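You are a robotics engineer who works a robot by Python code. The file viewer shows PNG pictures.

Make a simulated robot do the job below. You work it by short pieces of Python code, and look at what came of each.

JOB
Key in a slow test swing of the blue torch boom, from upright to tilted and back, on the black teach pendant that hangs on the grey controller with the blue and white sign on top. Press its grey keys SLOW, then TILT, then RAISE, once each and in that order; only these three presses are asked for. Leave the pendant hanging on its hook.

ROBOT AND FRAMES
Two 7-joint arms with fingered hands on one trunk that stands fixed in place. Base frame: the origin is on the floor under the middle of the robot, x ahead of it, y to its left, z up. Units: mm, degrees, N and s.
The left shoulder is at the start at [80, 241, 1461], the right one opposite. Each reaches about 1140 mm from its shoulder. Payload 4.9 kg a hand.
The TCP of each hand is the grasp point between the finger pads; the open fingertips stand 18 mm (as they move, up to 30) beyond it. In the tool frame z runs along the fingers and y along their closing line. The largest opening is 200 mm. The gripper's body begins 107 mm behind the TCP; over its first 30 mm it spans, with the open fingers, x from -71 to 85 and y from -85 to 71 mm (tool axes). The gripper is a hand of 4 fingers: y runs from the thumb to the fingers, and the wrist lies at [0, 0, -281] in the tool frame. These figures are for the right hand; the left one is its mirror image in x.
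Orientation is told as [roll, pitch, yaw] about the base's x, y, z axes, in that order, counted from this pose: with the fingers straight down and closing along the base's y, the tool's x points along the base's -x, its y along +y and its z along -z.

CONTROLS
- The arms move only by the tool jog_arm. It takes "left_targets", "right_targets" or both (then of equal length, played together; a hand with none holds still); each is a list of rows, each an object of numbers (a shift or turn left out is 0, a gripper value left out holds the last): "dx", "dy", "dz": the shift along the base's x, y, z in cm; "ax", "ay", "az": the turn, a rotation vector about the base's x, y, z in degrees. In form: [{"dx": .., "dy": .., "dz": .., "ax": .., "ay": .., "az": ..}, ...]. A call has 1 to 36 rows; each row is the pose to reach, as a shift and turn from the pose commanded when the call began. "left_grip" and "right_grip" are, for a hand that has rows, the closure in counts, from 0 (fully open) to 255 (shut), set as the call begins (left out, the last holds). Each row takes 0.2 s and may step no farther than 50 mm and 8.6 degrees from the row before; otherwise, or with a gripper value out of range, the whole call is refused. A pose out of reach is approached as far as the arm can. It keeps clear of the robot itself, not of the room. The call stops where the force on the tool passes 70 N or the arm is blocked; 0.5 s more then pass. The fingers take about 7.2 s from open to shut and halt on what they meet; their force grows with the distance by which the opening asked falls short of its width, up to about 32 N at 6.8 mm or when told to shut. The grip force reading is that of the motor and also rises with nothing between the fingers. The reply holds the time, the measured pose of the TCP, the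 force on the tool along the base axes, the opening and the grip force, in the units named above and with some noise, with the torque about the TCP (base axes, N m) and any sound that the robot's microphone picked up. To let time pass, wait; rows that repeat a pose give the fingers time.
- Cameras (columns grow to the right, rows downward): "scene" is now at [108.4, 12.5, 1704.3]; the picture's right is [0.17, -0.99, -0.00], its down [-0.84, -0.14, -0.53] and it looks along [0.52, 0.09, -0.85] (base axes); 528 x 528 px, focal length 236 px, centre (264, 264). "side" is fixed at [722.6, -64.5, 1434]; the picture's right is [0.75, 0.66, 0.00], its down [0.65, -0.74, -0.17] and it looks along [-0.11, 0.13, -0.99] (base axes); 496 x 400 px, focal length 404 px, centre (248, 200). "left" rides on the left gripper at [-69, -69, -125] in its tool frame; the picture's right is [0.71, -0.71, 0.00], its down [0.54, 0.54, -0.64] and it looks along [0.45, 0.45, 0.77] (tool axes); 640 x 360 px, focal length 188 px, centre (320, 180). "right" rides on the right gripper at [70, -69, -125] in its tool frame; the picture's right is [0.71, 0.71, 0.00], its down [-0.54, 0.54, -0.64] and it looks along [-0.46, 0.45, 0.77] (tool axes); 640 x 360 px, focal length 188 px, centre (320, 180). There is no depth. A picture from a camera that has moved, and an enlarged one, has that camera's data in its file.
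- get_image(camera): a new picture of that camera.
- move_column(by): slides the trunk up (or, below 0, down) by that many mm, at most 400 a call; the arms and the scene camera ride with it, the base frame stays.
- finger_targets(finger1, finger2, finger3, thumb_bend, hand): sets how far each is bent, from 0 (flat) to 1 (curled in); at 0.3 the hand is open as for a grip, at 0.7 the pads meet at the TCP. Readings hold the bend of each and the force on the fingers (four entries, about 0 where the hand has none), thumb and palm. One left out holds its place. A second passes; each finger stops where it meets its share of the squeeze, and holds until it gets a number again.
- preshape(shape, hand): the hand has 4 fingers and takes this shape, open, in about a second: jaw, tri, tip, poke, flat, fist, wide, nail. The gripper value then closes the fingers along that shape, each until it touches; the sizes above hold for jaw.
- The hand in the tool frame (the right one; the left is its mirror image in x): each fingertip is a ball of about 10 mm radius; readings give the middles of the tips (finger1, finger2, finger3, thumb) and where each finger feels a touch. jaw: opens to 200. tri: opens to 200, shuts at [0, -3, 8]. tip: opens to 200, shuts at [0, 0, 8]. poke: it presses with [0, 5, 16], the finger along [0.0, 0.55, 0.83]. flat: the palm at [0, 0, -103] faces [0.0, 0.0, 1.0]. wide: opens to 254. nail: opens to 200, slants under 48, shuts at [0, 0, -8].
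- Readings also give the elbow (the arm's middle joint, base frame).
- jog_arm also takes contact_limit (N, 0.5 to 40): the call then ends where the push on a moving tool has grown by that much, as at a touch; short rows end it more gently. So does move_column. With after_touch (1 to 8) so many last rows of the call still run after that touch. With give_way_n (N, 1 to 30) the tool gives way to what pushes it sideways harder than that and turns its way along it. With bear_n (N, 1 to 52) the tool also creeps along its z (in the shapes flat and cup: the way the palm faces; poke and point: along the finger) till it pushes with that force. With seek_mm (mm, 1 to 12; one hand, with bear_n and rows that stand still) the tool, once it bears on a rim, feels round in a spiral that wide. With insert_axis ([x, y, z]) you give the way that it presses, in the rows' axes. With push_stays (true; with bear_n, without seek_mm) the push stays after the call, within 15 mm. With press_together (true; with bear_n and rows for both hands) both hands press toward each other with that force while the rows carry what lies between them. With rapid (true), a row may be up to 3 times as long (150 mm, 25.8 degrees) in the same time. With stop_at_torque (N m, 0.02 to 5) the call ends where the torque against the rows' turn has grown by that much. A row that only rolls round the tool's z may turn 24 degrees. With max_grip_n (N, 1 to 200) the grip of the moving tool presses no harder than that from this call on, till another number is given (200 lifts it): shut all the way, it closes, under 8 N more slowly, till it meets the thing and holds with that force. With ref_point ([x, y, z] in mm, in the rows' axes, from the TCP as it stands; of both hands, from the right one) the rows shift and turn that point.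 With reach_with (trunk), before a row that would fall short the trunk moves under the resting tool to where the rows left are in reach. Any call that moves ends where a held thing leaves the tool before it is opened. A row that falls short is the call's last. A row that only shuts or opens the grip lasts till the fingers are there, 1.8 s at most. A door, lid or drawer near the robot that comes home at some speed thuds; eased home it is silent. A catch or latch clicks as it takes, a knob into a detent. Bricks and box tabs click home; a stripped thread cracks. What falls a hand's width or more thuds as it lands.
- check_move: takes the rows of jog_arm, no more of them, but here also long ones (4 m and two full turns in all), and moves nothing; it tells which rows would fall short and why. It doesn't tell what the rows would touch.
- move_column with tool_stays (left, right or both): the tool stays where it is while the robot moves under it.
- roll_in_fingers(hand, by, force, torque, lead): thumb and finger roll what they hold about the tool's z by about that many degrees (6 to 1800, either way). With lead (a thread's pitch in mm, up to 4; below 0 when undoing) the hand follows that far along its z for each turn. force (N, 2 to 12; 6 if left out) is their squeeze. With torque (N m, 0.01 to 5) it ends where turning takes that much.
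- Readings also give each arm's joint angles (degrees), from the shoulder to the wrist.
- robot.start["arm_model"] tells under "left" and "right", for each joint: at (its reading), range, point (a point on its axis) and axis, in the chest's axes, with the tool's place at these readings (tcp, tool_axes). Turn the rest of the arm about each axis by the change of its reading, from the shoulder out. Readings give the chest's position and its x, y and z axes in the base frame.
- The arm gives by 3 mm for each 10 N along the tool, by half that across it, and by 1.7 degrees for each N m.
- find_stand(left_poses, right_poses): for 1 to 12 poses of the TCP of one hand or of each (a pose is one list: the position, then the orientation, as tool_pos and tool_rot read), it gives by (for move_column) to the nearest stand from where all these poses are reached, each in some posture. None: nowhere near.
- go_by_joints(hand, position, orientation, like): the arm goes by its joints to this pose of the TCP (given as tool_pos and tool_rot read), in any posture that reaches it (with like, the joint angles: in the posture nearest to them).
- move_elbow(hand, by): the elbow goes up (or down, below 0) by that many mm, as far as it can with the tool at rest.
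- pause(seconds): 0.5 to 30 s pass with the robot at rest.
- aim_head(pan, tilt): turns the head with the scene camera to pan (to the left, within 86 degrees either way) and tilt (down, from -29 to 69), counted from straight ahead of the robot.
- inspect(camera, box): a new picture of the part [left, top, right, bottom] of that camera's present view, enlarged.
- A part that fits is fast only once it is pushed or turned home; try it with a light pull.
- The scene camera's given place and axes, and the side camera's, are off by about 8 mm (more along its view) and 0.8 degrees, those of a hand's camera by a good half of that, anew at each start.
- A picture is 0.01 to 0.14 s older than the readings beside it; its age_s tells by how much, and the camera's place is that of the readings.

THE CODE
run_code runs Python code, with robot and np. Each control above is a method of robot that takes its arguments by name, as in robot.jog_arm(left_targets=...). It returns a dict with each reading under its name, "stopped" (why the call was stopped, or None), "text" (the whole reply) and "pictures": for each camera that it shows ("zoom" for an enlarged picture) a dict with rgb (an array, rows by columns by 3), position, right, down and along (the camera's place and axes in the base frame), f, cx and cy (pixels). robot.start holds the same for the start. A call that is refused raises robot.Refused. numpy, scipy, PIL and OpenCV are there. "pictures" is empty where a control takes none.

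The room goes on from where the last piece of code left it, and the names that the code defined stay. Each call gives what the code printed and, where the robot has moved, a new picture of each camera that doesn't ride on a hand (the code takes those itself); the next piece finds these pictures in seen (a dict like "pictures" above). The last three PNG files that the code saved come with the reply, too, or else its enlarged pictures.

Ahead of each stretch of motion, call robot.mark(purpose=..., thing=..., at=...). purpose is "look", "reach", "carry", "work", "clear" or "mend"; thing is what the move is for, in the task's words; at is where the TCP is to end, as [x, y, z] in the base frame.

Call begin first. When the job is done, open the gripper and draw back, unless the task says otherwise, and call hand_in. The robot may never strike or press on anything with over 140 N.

Request:
begin()

```text
The code runs in /workdir/runs/start0.
time: 0.0
left_tool_pos: [555.1, 240.1, 865.4]
left_tool_rot: [0.0, 0.1, 0.1]
left_contact_force: [-0.4, -1.0, -0.6]
left_wrist_torque: [0.02, -0.01, -0.02]
left_grip_width: 199.9
left_gripper_force: 0.1
left_shape: jaw
left_bend: [0.3, 0.3, 0.3, 0.3]
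left_finger forces: [0.1, 0.0, 0.0, 0.0, 0.0, 0.1]
left_fingertips: [[-110.0, 0.4, 8.0], [-0.3, 110.0, 7.5], [110.1, 0.5, 8.0], [-0.9, -110.0, 8.1]]
left_joint angles: [-0.4, 4.7, 0.4, 109.4, 0.0, -113.9, 90.0]
left_elbow: [155.3, 237.3, 1014.8]
right_tool_pos: [553.6, -242.0, 868.0]
right_tool_rot: [0.0, 0.1, 0.0]
right_contact_force: [-0.1, -0.3, 0.1]
right_wrist_torque: [-0.03, 0.02, 0.02]
right_grip_width: 199.7
right_gripper_force: 0.1
right_shape: jaw
right_bend: [0.3, 0.3, 0.3, 0.3]
right_finger forces: [0.0, 0.0, 0.0, 0.0, 0.0, 0.0]
right_fingertips: [[109.4, -0.1, 7.4], [-0.1, 108.9, 8.3], [-109.1, -0.1, 7.7], [0.3, -110.8, 7.6]]
right_joint angles: [10.7, 4.7, -11.4, 109.5, 1.0, -114.0, -89.0]
right_elbow: [156.9, -250.3, 1018.2]
trunk travel left (down, up): [-479.0, 361.0]
chest position: [6.2, -0.7, 1460.8]
chest axes: [[1.0, 0.0, -0.0031], [0.0, 1.0, 0.0], [0.0031, 0.0, 1.0]]
head pan, tilt: [9.8, 58.2]
at 0 s; pictures: scene, side
```

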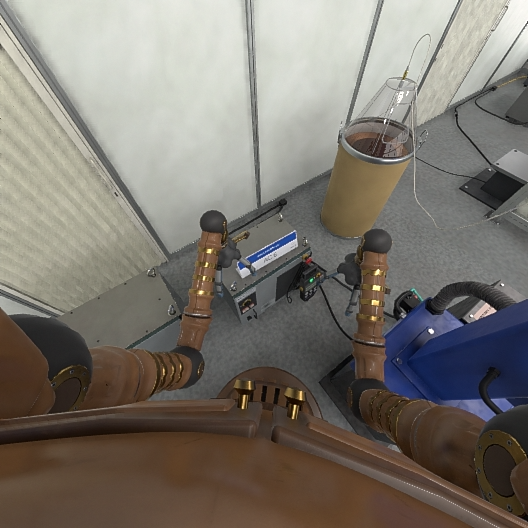

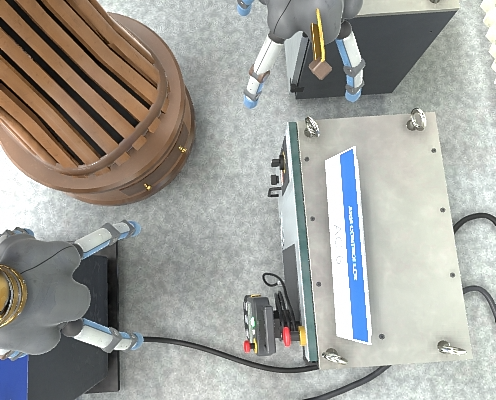

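```python
from PIL import Image
def save(p,name,scale=1):
    im=Image.fromarray(np.asarray(p['rgb']).astype(np.uint8))
    if scale!=1: im=im.resize((int(im.width*scale),int(im.height*scale)),Image.LANCZOS)
    im.save(name)
def info(p): return {k:(np.round(v,4).tolist() if not isinstance(v,str) else v) for k,v in p.items() if k!='rgb'}
r=robot.inspect(camera='scene',box=[270,235,350,315]); zs=r['pictures']['zoom']; save(zs,'a.png'); print(info(zs), zs['rgb'].shape)
r=robot.inspect(camera='side',box=[225,275,325,375]); zd=r['pictures']['zoom']; save(zd,'b.png'); print(info(zd))
r=robot.get_image(camera='right'); pr=r['pictures']['right']; save(pr,'c.png',2); print(info(pr))
print(robot.start.keys()); print(robot.start['arm_model'])
for k,p in robot.start['pictures'].items(): print(k,info(p))
```

```text
{'position': [108.4, 12.5, 1704.3], 'right': [0.1695, -0.9855, -0.0006], 'down': [-0.8388, -0.144, -0.525], 'along': [0.5173, 0.0895, -0.8511], 'f': 1559.1, 'cx': -39.6, 'cy': 191.4, 'age_s': 0.111} (528, 528, 3)
{'position': [722.6, -64.5, 1434.0], 'right': [0.7535, 0.6574, 0.0], 'down': [0.6481, -0.7429, -0.1676], 'along': [-0.1102, 0.1263, -0.9859], 'f': 1617.0, 'cx': 140.0, 'cy': -300.0, 'age_s': 0.1}
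{'position': [484.4, -311.4, 991.4], 'right': [-0.7069, 0.7073, 0.0013], 'down': [0.5421, 0.5407, 0.6432], 'along': [0.4542, 0.4554, -0.7657], 'f': 188.4, 'cx': 320.0, 'cy': 180.0, 'age_s': 0.127}
dict_keys(['stopped', 'text', 'time', 'left_tool_pos', 'left_tool_rot', 'left_contact_force', 'left_wrist_torque', 'left_grip_width', 'left_gripper_force', 'left_shape', 'left_bend', 'left_finger forces', 'left_fingertips', 'left_joint angles', 'left_elbow', 'right_tool_pos', 'right_tool_rot', 'right_contact_force', 'right_wrist_torque', 'right_grip_width', 'right_gripper_force', 'right_shape', 'right_bend', 'right_finger forces', 'right_fingertips', 'right_joint angles', 'right_elbow', 'trunk travel left (down, up)', 'chest position', 'chest axes', 'head pan, tilt', 'pictures', 'arm_model'])
{'left': {'at': [-0.39, 4.66, 0.41, 109.4, -0.04, -113.94, 89.96], 'range': [[-107.0, 107.0], [-66.0, 124.0], [-147.0, 147.0], [2.0, 147.0], [-164.0, 164.0], [-115.0, 115.0], [-172.0, 172.0]], 'point': [[75.2, 241.0, 110.7], [75.5, 241.0, 0.4], [86.8, 240.9, -133.3], [154.5, 240.7, -441.7], [291.9, 240.8, -425.3], [547.9, 240.9, -310.0], [548.2, 240.9, -380.0]], 'axis': [[-0.0031, 0.0, 1.0], [-0.0069, -1.0, 0.0], [-0.0843, 0.0006, 0.9964], [0.0003, -1.0, 0.0006], [-0.9119, -0.0006, -0.4105], [0.0006, -1.0, 0.0], [-0.0051, 0.0, 1.0]], 'slides': [False, False, False, False, False, False, False], 'tcp': [549.3, 240.9, -590.8], 'tool_axes': [[-1.0, 0.0, -0.0051], [0.0, 1.0, 0.0], [0.0051, 0.0, -1.0]]}, 'right': {'at': [10.7, 4.75, -11.36, 109.5, 1.03, -114.03, -88.96], 'range': [[-107.0, 107.0], [-66.0, 124.0], [-147.0, 147.0], [2.0, 147.0], [-164.0, 164.0], [-115.0, 115.0], [-172.0, 172.0]], 'point': [[75.2, -240.9, 110.7], [75.5, -240.9, 0.4], [86.8, -243.0, -133.3], [154.5, -247.3, -441.7],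 [291.9, -245.5, -425.0], [547.6, -240.9, -309.4], [548.0, -240.9, -379.4]], 'axis': [[0.0031, 0.0, -1.0], [-0.1856, -0.9826, -0.0005], [0.0844, -0.0154, -0.9963], [0.0108, -0.9998, 0.0164], [0.9111, 0.0166, 0.4119], [0.0182, -0.9998, 0.0], [0.0051, 0.0001, -1.0]], 'slides': [False, False, False, False, False, False, False], 'tcp': [549.1, -240.8, -590.1], 'tool_axes': [[-1.0, 0.0, -0.0051], [0.0, 1.0, 0.0001], [0.0051, 0.0001, -1.0]]}}
scene {'position': [108.4, 12.5, 1704.3], 'right': [0.1695, -0.9855, -0.0006], 'down': [-0.8388, -0.144, -0.525], 'along': [0.5173, 0.0895, -0.8511], 'f': 236.2, 'cx': 264.0, 'cy': 264.0, 'age_s': 0.111}
right {'position': [484.4, -311.4, 991.4], 'right': [-0.7069, 0.7073, 0.0013], 'down': [0.5421, 0.5407, 0.6432], 'along': [0.4542, 0.4554, -0.7657], 'f': 188.4, 'cx': 320.0, 'cy': 180.0, 'age_s': 0.127}
left {'position': [623.9, 172.1, 990.4], 'right': [-0.707, -0.7072, 0.0008], 'down': [-0.5409, 0.5415, 0.6436], 'along': [-0.4556, 0.4546, -0.7653], 'f': 188.4, 'cx': 320.0, 'cy': 180.0, 'age_s': 0.105}
side {'position': [722.6, -64.5, 1434.0], 'right': [0.7535, 0.6574, 0.0], 'down': [0.6481, -0.7429, -0.1676], 'along': [-0.1102, 0.1263, -0.9859], 'f': 404.2, 'cx': 248.0, 'cy': 200.0, 'age_s': 0.1}
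at 0 s; pictures: a.png, b.png, c.png
```

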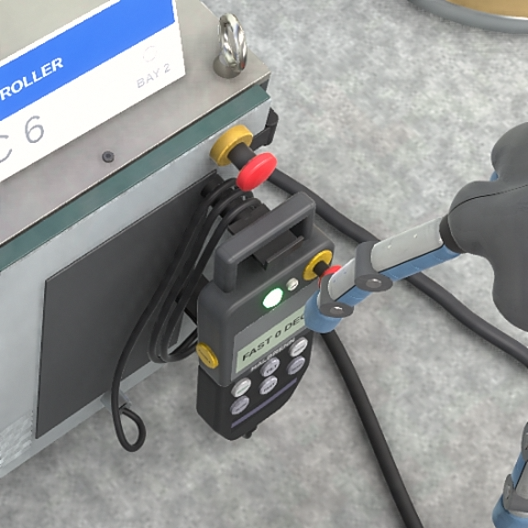

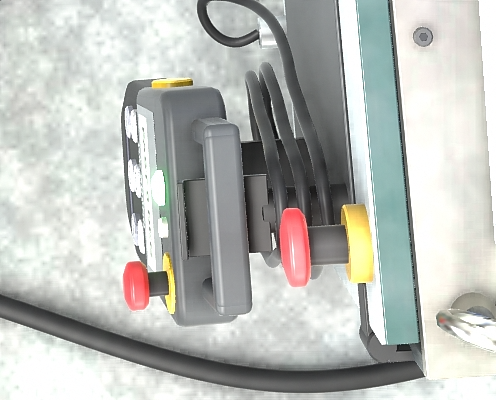

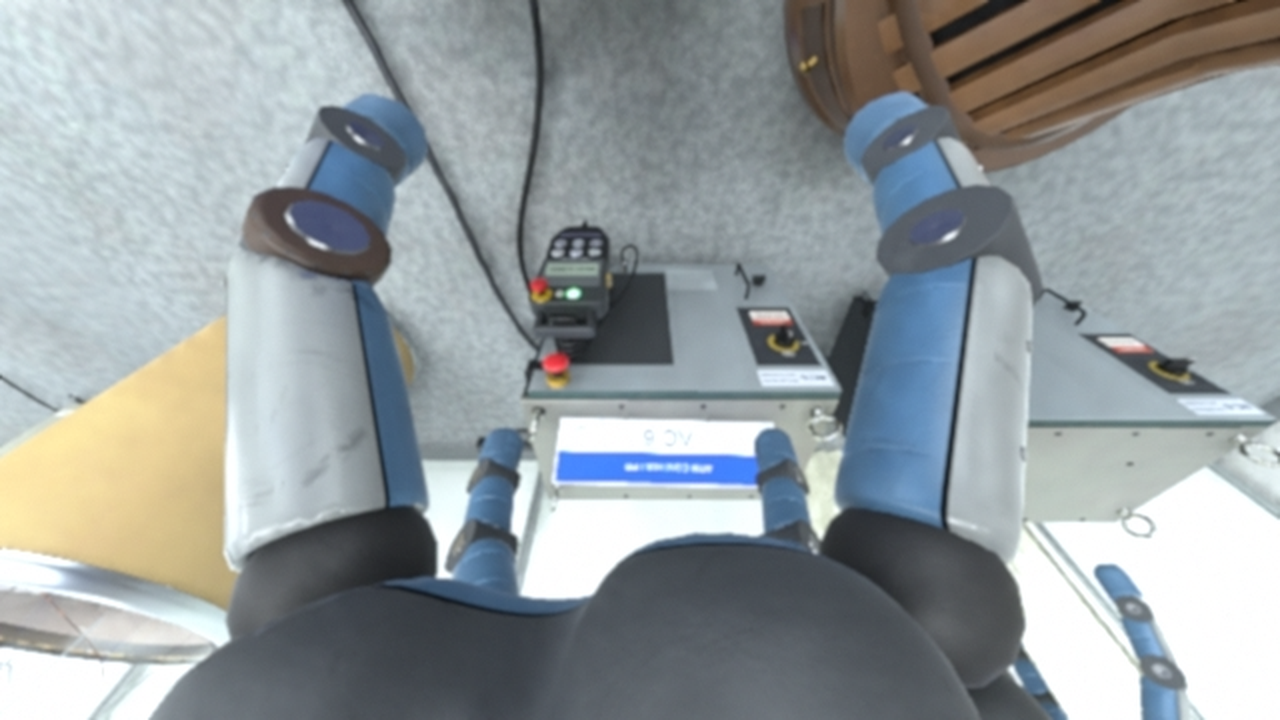

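```python
r=robot.inspect(camera='right',box=[255,105,325,175]); zr=r['pictures']['zoom']; print(info(zr), zr['rgb'].shape)
Image.fromarray(zr['rgb']).resize((zr['rgb'].shape[1]*2,zr['rgb'].shape[0]*2),Image.LANCZOS).save('a.png')
r=robot.inspect(camera='scene',box=[296,273,326,303]); zs2=r['pictures']['zoom']; save(zs2,'b.png',2); print(info(zs2), zs2['rgb'].shape)
r=robot.get_image(camera='left'); pl=r['pictures']['left']; save(pl,'c.png',2)
```

```text
{'position': [484.4, -311.4, 991.4], 'right': [-0.7069, 0.7073, 0.0013], 'down': [0.5421, 0.5407, 0.6432], 'along': [0.4542, 0.4554, -0.7657], 'f': 969.0, 'cx': 474.3, 'cy': 385.7, 'age_s': 0.127} (360, 640, 3)
{'position': [108.4, 12.5, 1704.3], 'right': [0.1695, -0.9855, -0.0006], 'down': [-0.8388, -0.144, -0.525], 'along': [0.5173, 0.0895, -0.8511], 'f': 3779.6, 'cx': -488.0, 'cy': -120.0, 'age_s': 0.111} (528, 528, 3)
at 0 s; pictures: a.png, b.png, c.png
```

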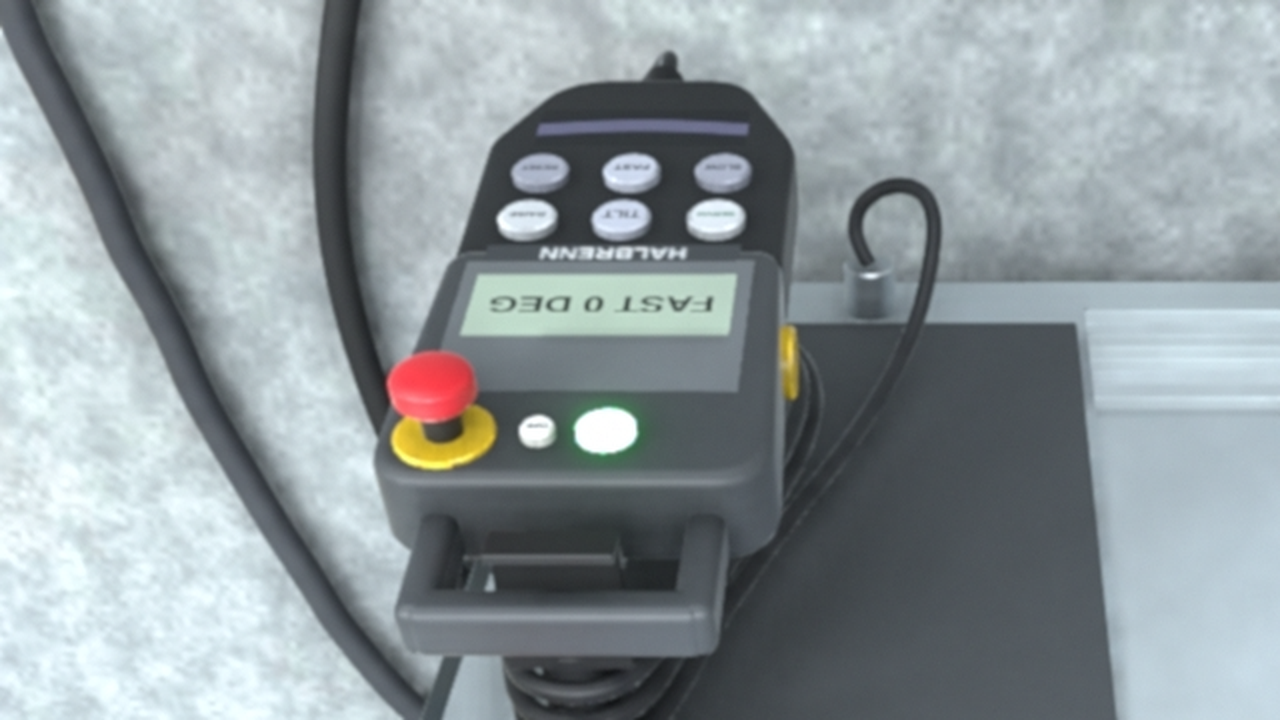

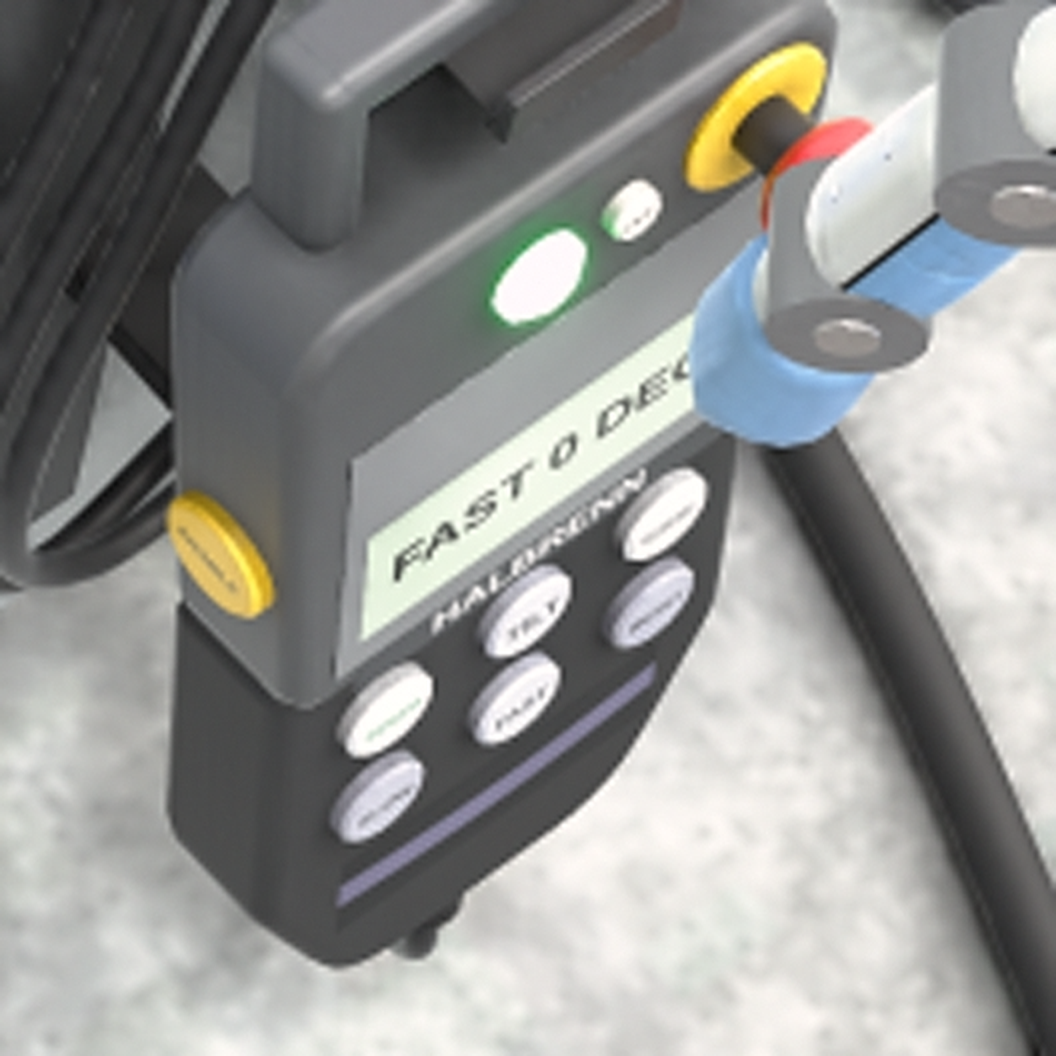

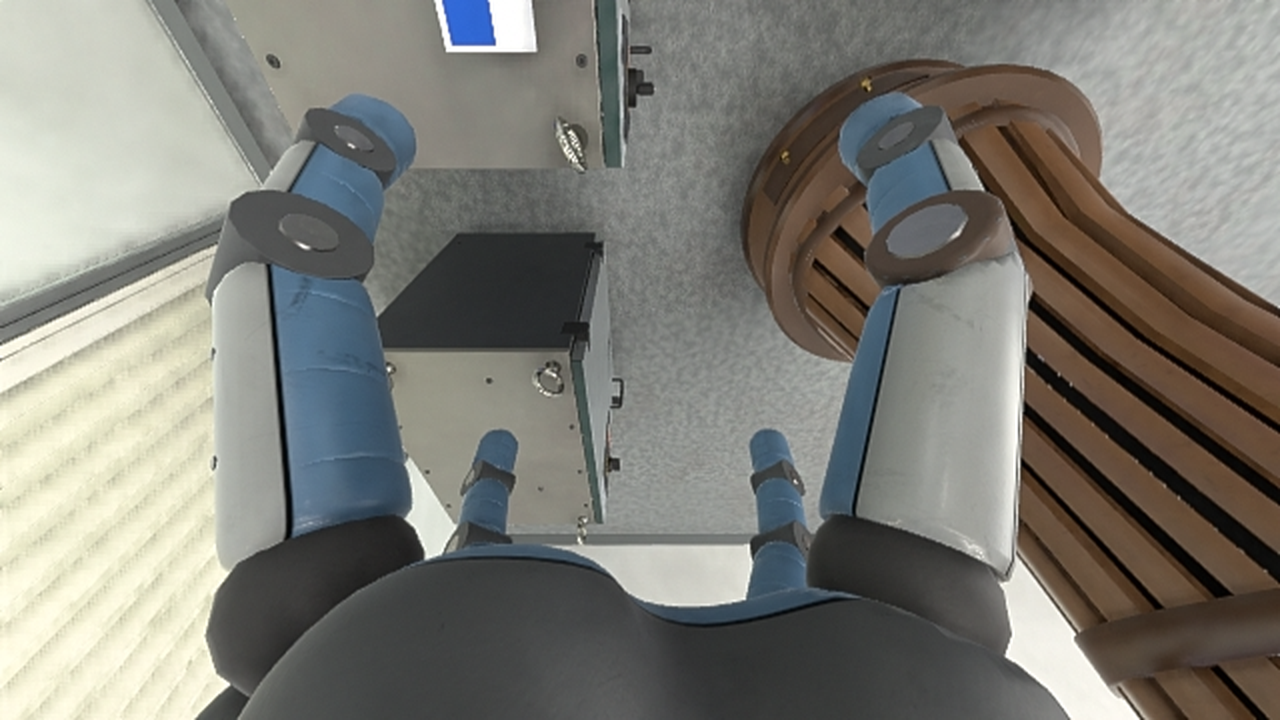

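```python
def ray(p,u,v):
    d=np.array(p['along'])+np.array(p['right'])*(u-p['cx'])/p['f']+np.array(p['down'])*(v-p['cy'])/p['f']
    return np.array(p['position'],float),d/np.linalg.norm(d)
def tri(rays):
    A=np.zeros((3,3));b=np.zeros(3)
    for o,d in rays:
        M=np.eye(3)-np.outer(d,d);A+=M;b+=M@o
    x=np.linalg.solve(A,b)
    return x,[round(float(np.linalg.norm(np.cross(x-o,d))),1) for o,d in rays]
def proj(p,X):
    d=np.array(X)-np.array(p['position']); z=d@np.array(p['along'])
    return np.array([p['cx']+p['f']*(d@np.array(p['right']))/z,p['cy']+p['f']*(d@np.array(p['down']))/z])
obs={'SERVO':((716,216),(391,712),(129,120)),'TILT':((621,215),(531,614),(133,177)),'RAISE':((526,216),(668,517),(137,236)),
'SLOW':((723,170),(383,800),None),'FAST':((631,170),(520,703),None),'RESET':((540,170),(655,607),None),
'green':((606,429),(541,278),(158,188)),'small':((537,428),(635,212),(162,227)),'enable':((793,362),(215,557),(173,81))}
for k,(a,b,c) in obs.items():
    rs=[ray(zr,a[0]/2,a[1]/2),ray(zs2,b[0]/2,b[1]/2)]
    print(k,*[np.round(x,1) for x in tri(rs)],end='  |  ')
    if c: 
        print(*[np.round(x,1) for x in tri(rs+[ray(zd,*c)])],end=' | ')
        print(*[np.round(x,1) for x in tri(rs[:1]+[ray(zd,*c)])],end='')
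    print()
r=robot.inspect(camera='right',box=[270,113,310,135]); z=r['pictures']['zoom']
Image.fromarray(z['rgb'][::-1,::-1]).resize((1280,720),Image.LANCZOS).save('a.png')
r=robot.inspect(camera='scene',box=[264,200,528,464]); z=r['pictures']['zoom']; save(z,'b.png',2)
r=robot.get_image(camera='side'); ps=r['pictures']['side']; save(ps,'c.png',2)
```

```text
SERVO [ 773.  -152.3  303.2] [10.1 10.1]  |  [ 780.7 -148.8  286.7] [11.  10.6  5.1] | [ 782.6 -145.1  254.8] [1.1 1.1]
TILT [ 798.2 -178.2  304.3] [10.8 10.8]  |  [ 807.7 -175.3  285.2] [11.7 11.3  4.8] | [ 810.2 -172.4  253. ] [1.6 1.6]
RAISE [ 823.7 -203.7  305.3] [11.2 11.2]  |  [ 835.1 -201.9  283.8] [12.1 11.5  3.8] | [ 838.1 -199.8  252.8] [2.6 2.6]
SLOW [ 768.  -155.8  273.8] [9.5 9.5]  |  
FAST [ 792.8 -181.4  275.8] [10. 10.]  |  
RESET [ 817.1 -206.8  278.5] [10.7 10.7]  |  
green [ 809.8 -157.7  421.8] [10.9 10.9]  |  [ 814.4 -156.   414. ] [11.1 11.   2.4] | [ 815.2 -153.5  392.6] [2.6 2.6]
small [ 827.4 -174.4  420.3] [11.4 11.4]  |  [ 831.7 -172.5  412.9] [11.4 11.8  3.1] | [ 833.  -170.   390.4] [2.1 2.1]
enable [ 773.9 -108.8  357.7] [10.1 10.1]  |  [ 782.2 -105.4  342.2] [11.3 10.1  3.8] | [ 783.6 -100.7  316. ] [3.2 3.2]
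at 0 s; pictures: a.png, b.png, c.png
```

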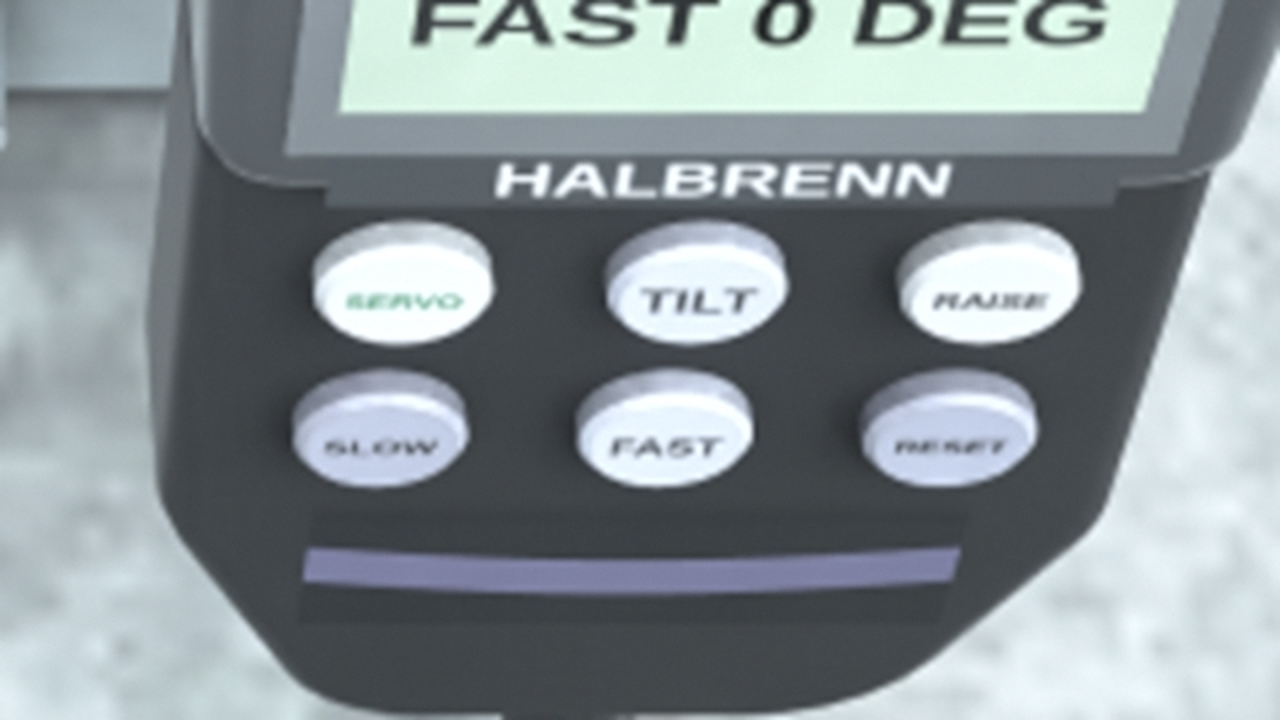

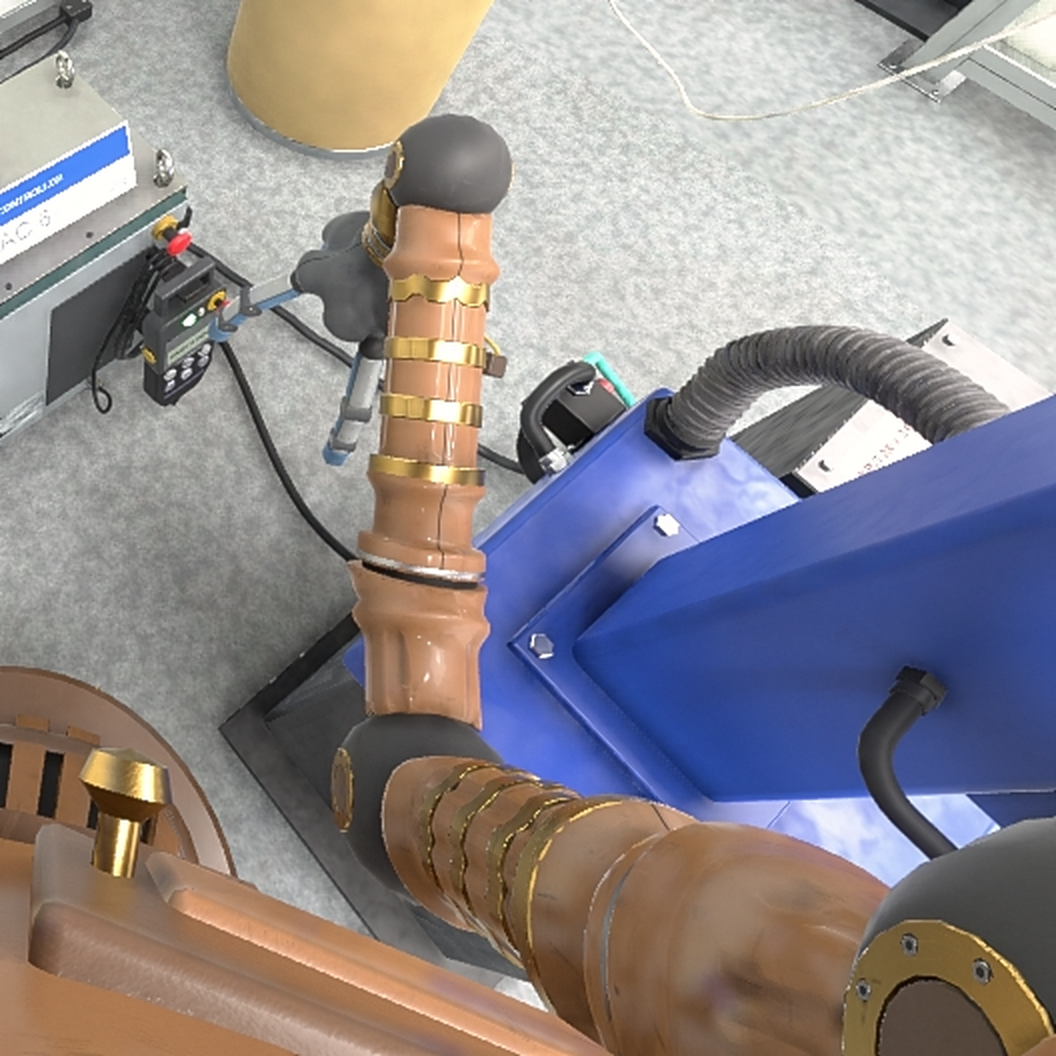

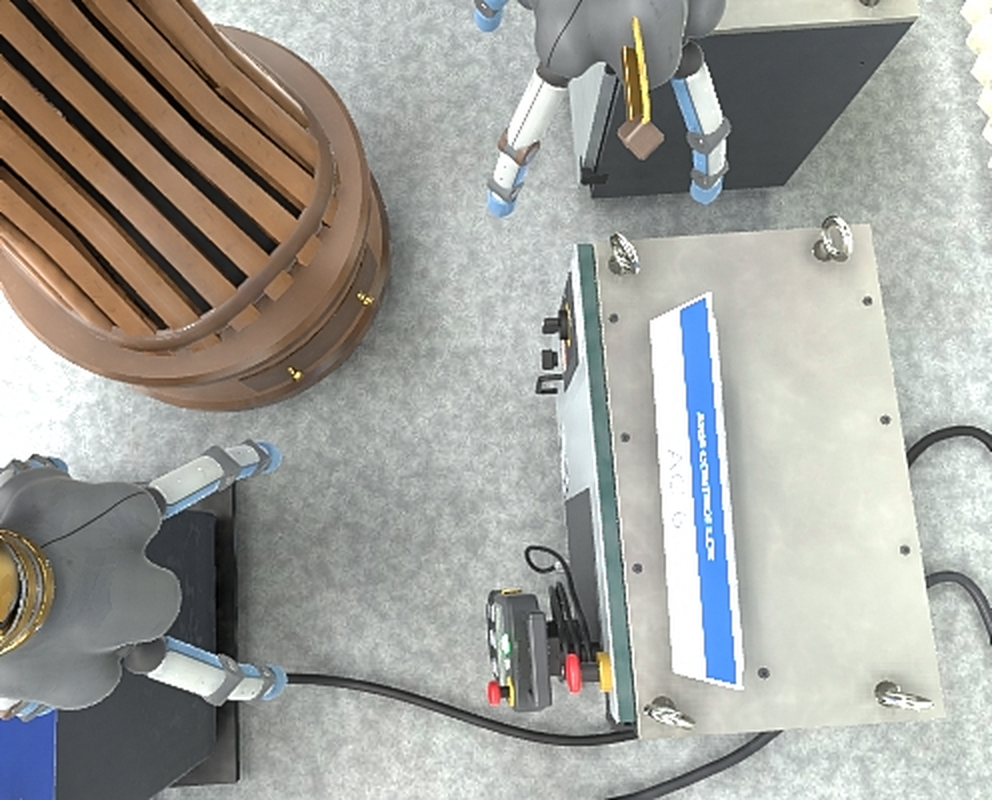

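```python
s0=robot.start['pictures']['scene']
def onz(p,u,v,z):
    o,d=ray(p,u,v); return o+d*(z-o[2])/d[2]
print('plate corner',onz(s0,319,382,15),onz(ps,119,391,15),onz(ps,118,243,15))
robot.mark(purpose='look',thing='blue torch boom and its swing room',at=[554,-242,868])
r=robot.aim_head(pan=-45,tilt=42); print(r['text'])
s1=robot.get_image(camera='scene')['pictures']['scene']; save(s1,'a.png',2); print(info(s1))
```

```text
plate corner [ 317.33862568 -308.99473087   15.        ] [ 663.41163575 -643.44866754   15.        ] [ 321.672521   -296.58712186   15.        ]
time: 1.6
left_tool_pos: [555.1, 239.9, 865.7]
left_tool_rot: [0.0, 0.1, 0.1]
left_contact_force: [-1.4, -0.5, -1.3]
left_wrist_torque: [0.02, -0.03, -0.01]
left_grip_width: 199.9
left_gripper_force: 0.0
left_shape: jaw
left_bend: [0.3, 0.3, 0.3, 0.3]
left_finger forces: [0.0, 0.0, 0.0, 0.0, 0.0, 0.0]
left_fingertips: [[-110.0, 0.4, 8.0], [-0.3, 110.0, 7.5], [110.1, 0.5, 8.0], [-0.9, -110.0, 8.1]]
left_joint angles: [-0.4, 4.7, 0.4, 109.4, 0.0, -114.0, 90.0]
left_elbow: [155.3, 237.3, 1014.8]
right_tool_pos: [553.6, -242.2, 868.2]
right_tool_rot: [0.0, 0.1, 0.0]
right_contact_force: [0.1, -0.8, 0.1]
right_wrist_torque: [0.0, -0.01, -0.01]
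right_grip_width: 199.7
right_gripper_force: 0.1
right_shape: jaw
right_bend: [0.3, 0.3, 0.3, 0.3]
right_finger forces: [0.1, 0.0, 0.0, 0.0, 0.1, 0.0]
right_fingertips: [[109.4, -0.1, 7.4], [-0.1, 108.9, 8.3], [-109.1, -0.1, 7.7], [0.3, -110.8, 7.6]]
right_joint angles: [10.7, 4.8, -11.3, 109.5, 1.0, -114.1, -89.0]
right_elbow: [156.9, -250.3, 1018.2]
trunk travel left (down, up): [-479.0, 361.0]
chest position: [6.3, -0.8, 1460.8]
chest axes: [[1.0, 0.0, -0.0031], [0.0, 1.0, 0.0], [0.0031, 0.0, 1.0]]
head pan, tilt: [-44.9, 42.0]
{'position': [100.1, -64.6, 1727.8], 'right': [-0.7064, -0.7078, 0.0022], 'down': [-0.4762, 0.473, -0.7413], 'along': [0.5236, -0.5247, -0.6712], 'f': 236.2, 'cx': 264.0, 'cy': 264.0, 'age_s': 0.112}
at 2 s; pictures: scene, side, a.png
```

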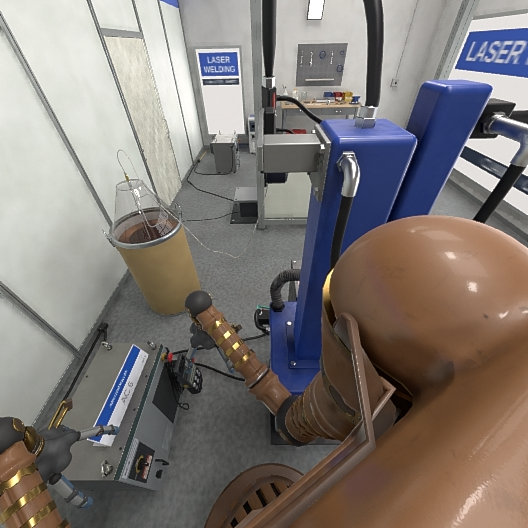

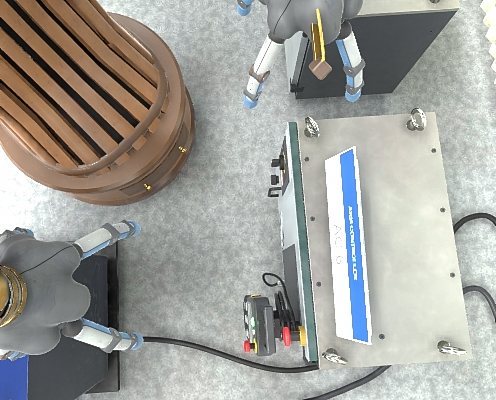

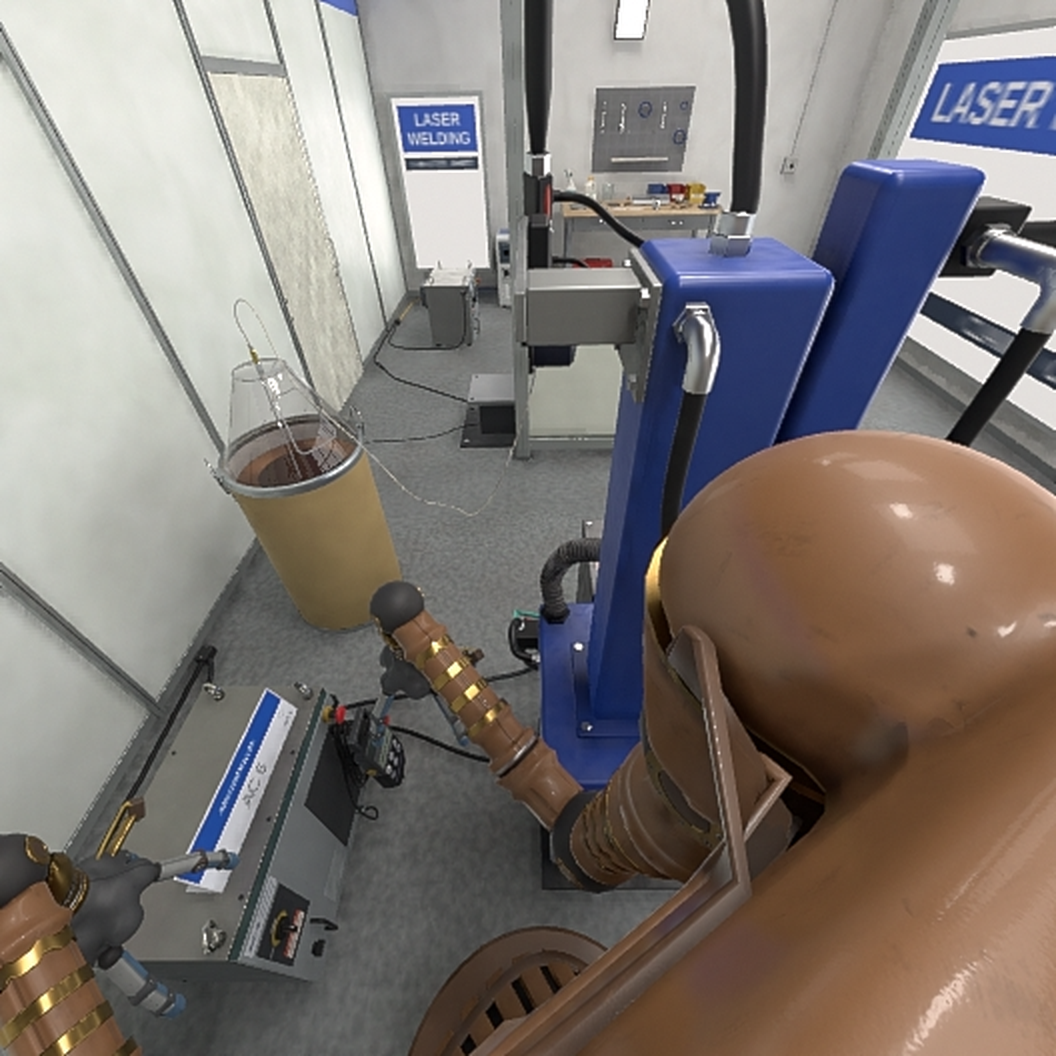

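```python
z1=robot.inspect(camera='scene',box=[230,250,430,450])['pictures']['zoom']; save(z1,'a.png',2)
z2=robot.inspect(camera='scene',box=[230,50,528,348])['pictures']['zoom']; save(z2,'b.png',2)
z3=robot.inspect(camera='scene',box=[150,335,220,405])['pictures']['zoom']; save(z3,'c.png',2)
print(info(z1),info(z2),info(z3),sep='\n')
```

```text
{'position': [100.1, -64.6, 1727.8], 'right': [-0.7064, -0.7078, 0.0022], 'down': [-0.4762, 0.473, -0.7413], 'along': [0.5236, -0.5247, -0.6712], 'f': 623.6, 'cx': 89.8, 'cy': 37.0, 'age_s': 0.112}
{'position': [100.1, -64.6, 1727.8], 'right': [-0.7064, -0.7078, 0.0022], 'down': [-0.4762, 0.473, -0.7413], 'along': [0.5236, -0.5247, -0.6712], 'f': 418.5, 'cx': 60.2, 'cy': 379.2, 'age_s': 0.112}
{'position': [100.1, -64.6, 1727.8], 'right': [-0.7064, -0.7078, 0.0022], 'down': [-0.4762, 0.473, -0.7413], 'along': [0.5236, -0.5247, -0.6712], 'f': 1781.8, 'cx': 859.9, 'cy': -535.5, 'age_s': 0.112}
at 2 s; pictures: a.png, b.png, c.png
```

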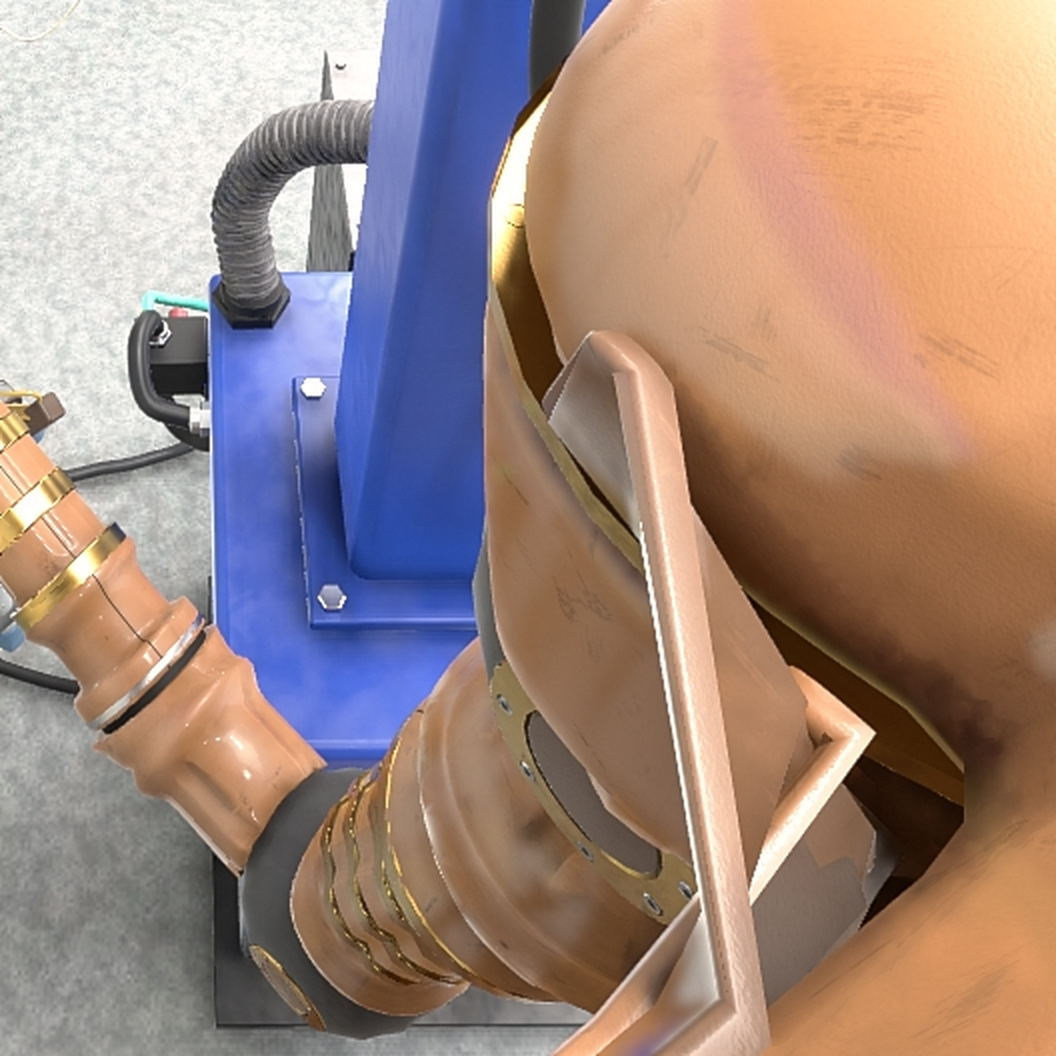

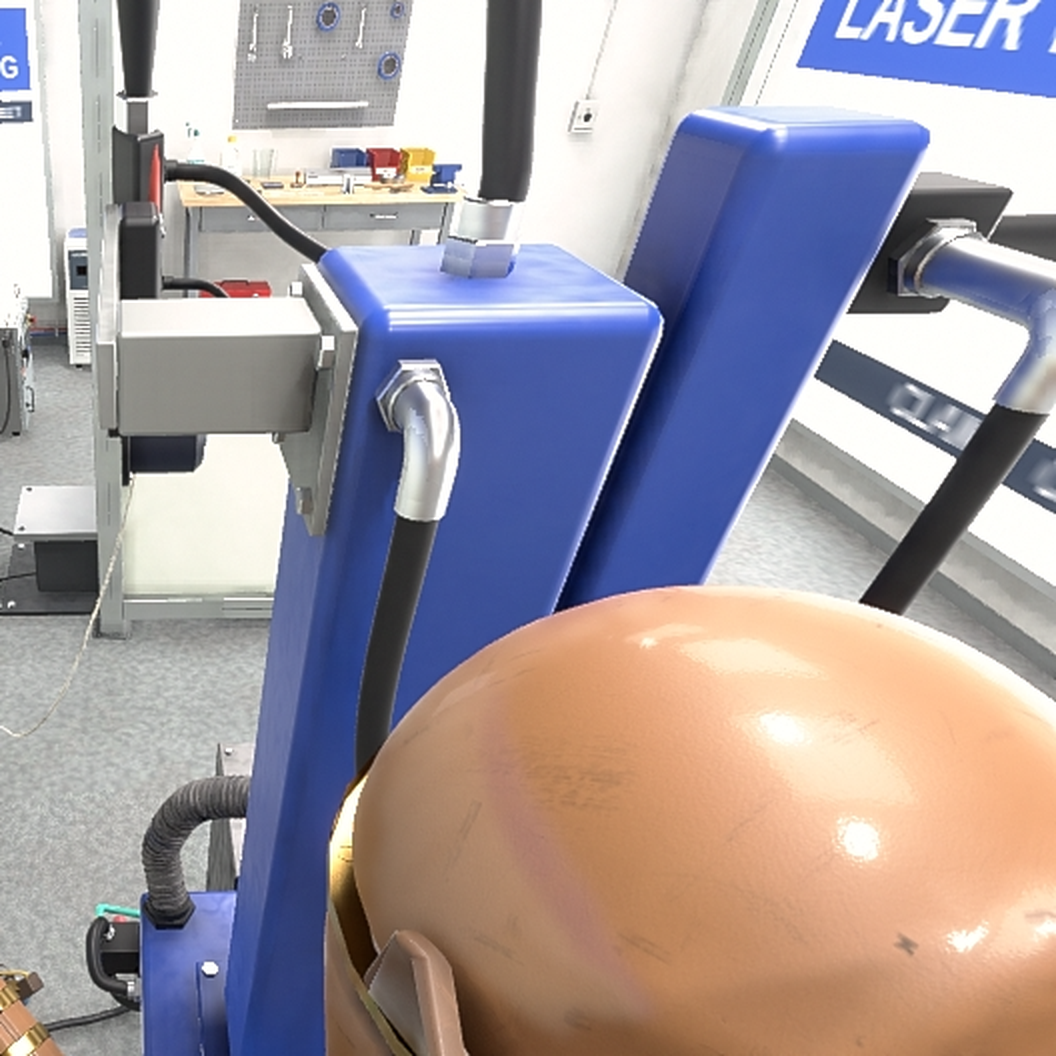

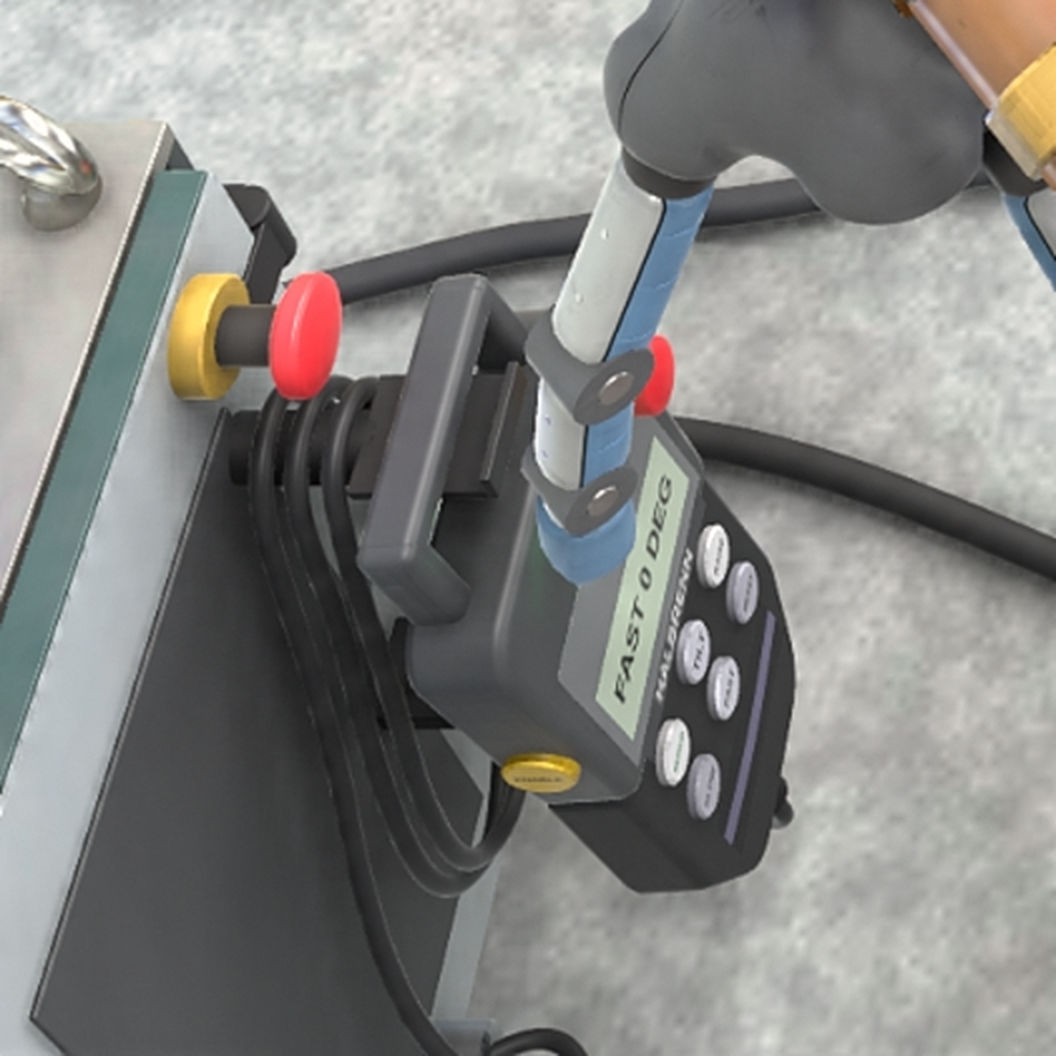

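```python
U=np.array([1,-1,0])/2**.5; N=np.array([1,1,0])/2**.5; Z=np.array([0,0,1.])
def room(X): return np.round([X@U,X@N,X[2]],0)
for nm,a,b in [('bolt1',(666,524),(313,387)),('bolt2',(541,646),(331,597)),('corner',(668,388),(210,275)),('plate',(220,728),(216,1025))]:
    X,e=tri([ray(s0,264+a[0]/4,200+a[1]/4),ray(z1,b[0]/2,b[1]/2)]); print(nm,X.round(),room(X),e)
# controller
for nm,rs in [('ctrl FL top',[ray(ps,595/2,243/2),ray(pr,838/2,398/2),ray(pl,604/2,168/2)]),
              ('ctrl FR top',[ray(ps,638/2,738/2),ray(pr,523/2,398/2),ray(z3,165/2,122/2)]),
              ('sign L top',[ray(ps,711/2,292/2),ray(pl,445/2,52/2)]),
              ('sign R top',[ray(ps,743/2,689/2),ray(pr,553/2,486/2)]),
              ('eye FL',[ray(ps,624/2,252/2),ray(pl,570/2,142/2),ray(pr,822/2,428/2)]),
              ('estop pend',[ray(zd,128,286),ray(zr,432/2,378/2)]),
              ('estop ctrl',[ray(zd,288,248),ray(pr,556/2,361/2)])]:
    X,e=tri(rs); print(nm,X.round(),room(X),e)
print('wall',room(onz(s0,262,207,0)),room(onz(s0,170,255,0)))
from scipy.optimize import least_squares
from scipy.spatial.transform import Rotation as Rot
zk=robot.inspect(camera='right',box=[270,113,310,135])['pictures']['zoom']
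Image.fromarray(zk['rgb'][::-1,::-1]).resize((1280,720),Image.LANCZOS).save('a.png')
kp={'SERVO':(403,293),'TILT':(696,293),'RAISE':(989,293),'SLOW':(380,439),'FAST':(664,439),'RESET':(949,439)}
grid={'SERVO':(-1,0),'TILT':(0,0),'RAISE':(1,0),'SLOW':(-1,-1),'FAST':(0,-1),'RESET':(1,-1)}
kp0={k:np.array([640-v[0]/2,360-v[1]/2]) for k,v in kp.items()}
def model(q,k):
    R=Rot.from_rotvec(q[3:6]).as_matrix()
    return q[:3]+R@(U*grid[k][0]*q[6]+Z*grid[k][1]*q[7])
def res(q): return np.concatenate([proj(zk,model(q,k))-kp0[k] for k in kp]+[[q[6]-37]])
s=least_squares(res,[805,-175,285,0,0,0,37,30]); print(s.x.round(3),s.fun.round(1)); R=Rot.from_rotvec(s.x[3:6]).as_matrix(); print(R@U,R@N)
print(robot.check_move(left_targets=[{'dz':10},{'dz':20},{'dz':30},{'dz':40}])['text'])
```

```text
bolt1 [ 530. -683.  627.] [ 858. -108.  627.] [7.5, 7.5]
bolt2 [ 374. -529.  622.] [ 638. -109.  622.] [5.7, 5.7]
corner [ 678. -683.  678.] [962.  -4. 678.] [6.6, 6.6]
plate [ 321. -337. -118.] [ 466.  -11. -118.] [12.8, 12.8]
ctrl FL top [579. 275. 523.] [215. 604. 523.] [7.2, 3.5, 3.7]
ctrl FR top [ 969. -128.  533.] [775. 595. 533.] [5.7, 9.5, 11.9]
sign L top [727. 281. 609.] [315. 713. 609.] [2.7, 2.7]
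sign R top [986. -17. 646.] [709. 686. 646.] [2.0, 2.0]
eye FL [621. 271. 568.] [248. 631. 568.] [3.4, 2.9, 0.8]
estop pend [ 839. -209.  396.] [741. 446. 396.] [2.4, 2.4]
estop ctrl [ 881. -121.  500.] [708. 537. 500.] [2.7, 2.7]
wall [1042. 1501.   -0.] [  60. 1491.    0.]
[ 8.01788e+02 -1.73580e+02  2.69262e+02 -9.20000e-02  1.05000e-01
  4.00000e-03  3.70000e+01  3.43950e+01] [ 0.   0.  -0.   0.  -0.  -0.   0.1 -0.  -0.2 -0.   0.1  0.  -0. ]
[ 0.70914406 -0.70500128 -0.00937584] [ 0.69725433  0.70320127 -0.13908408]
every row is in reach
left fingertips at the last pose, as now bent (base frame): [[664.0, 241.0, 1259.0], [554.0, 351.0, 1259.0], [444.0, 241.0, 1259.0], [554.0, 131.0, 1259.0]]
at 2 s; pictures: scene, side, a.png
```

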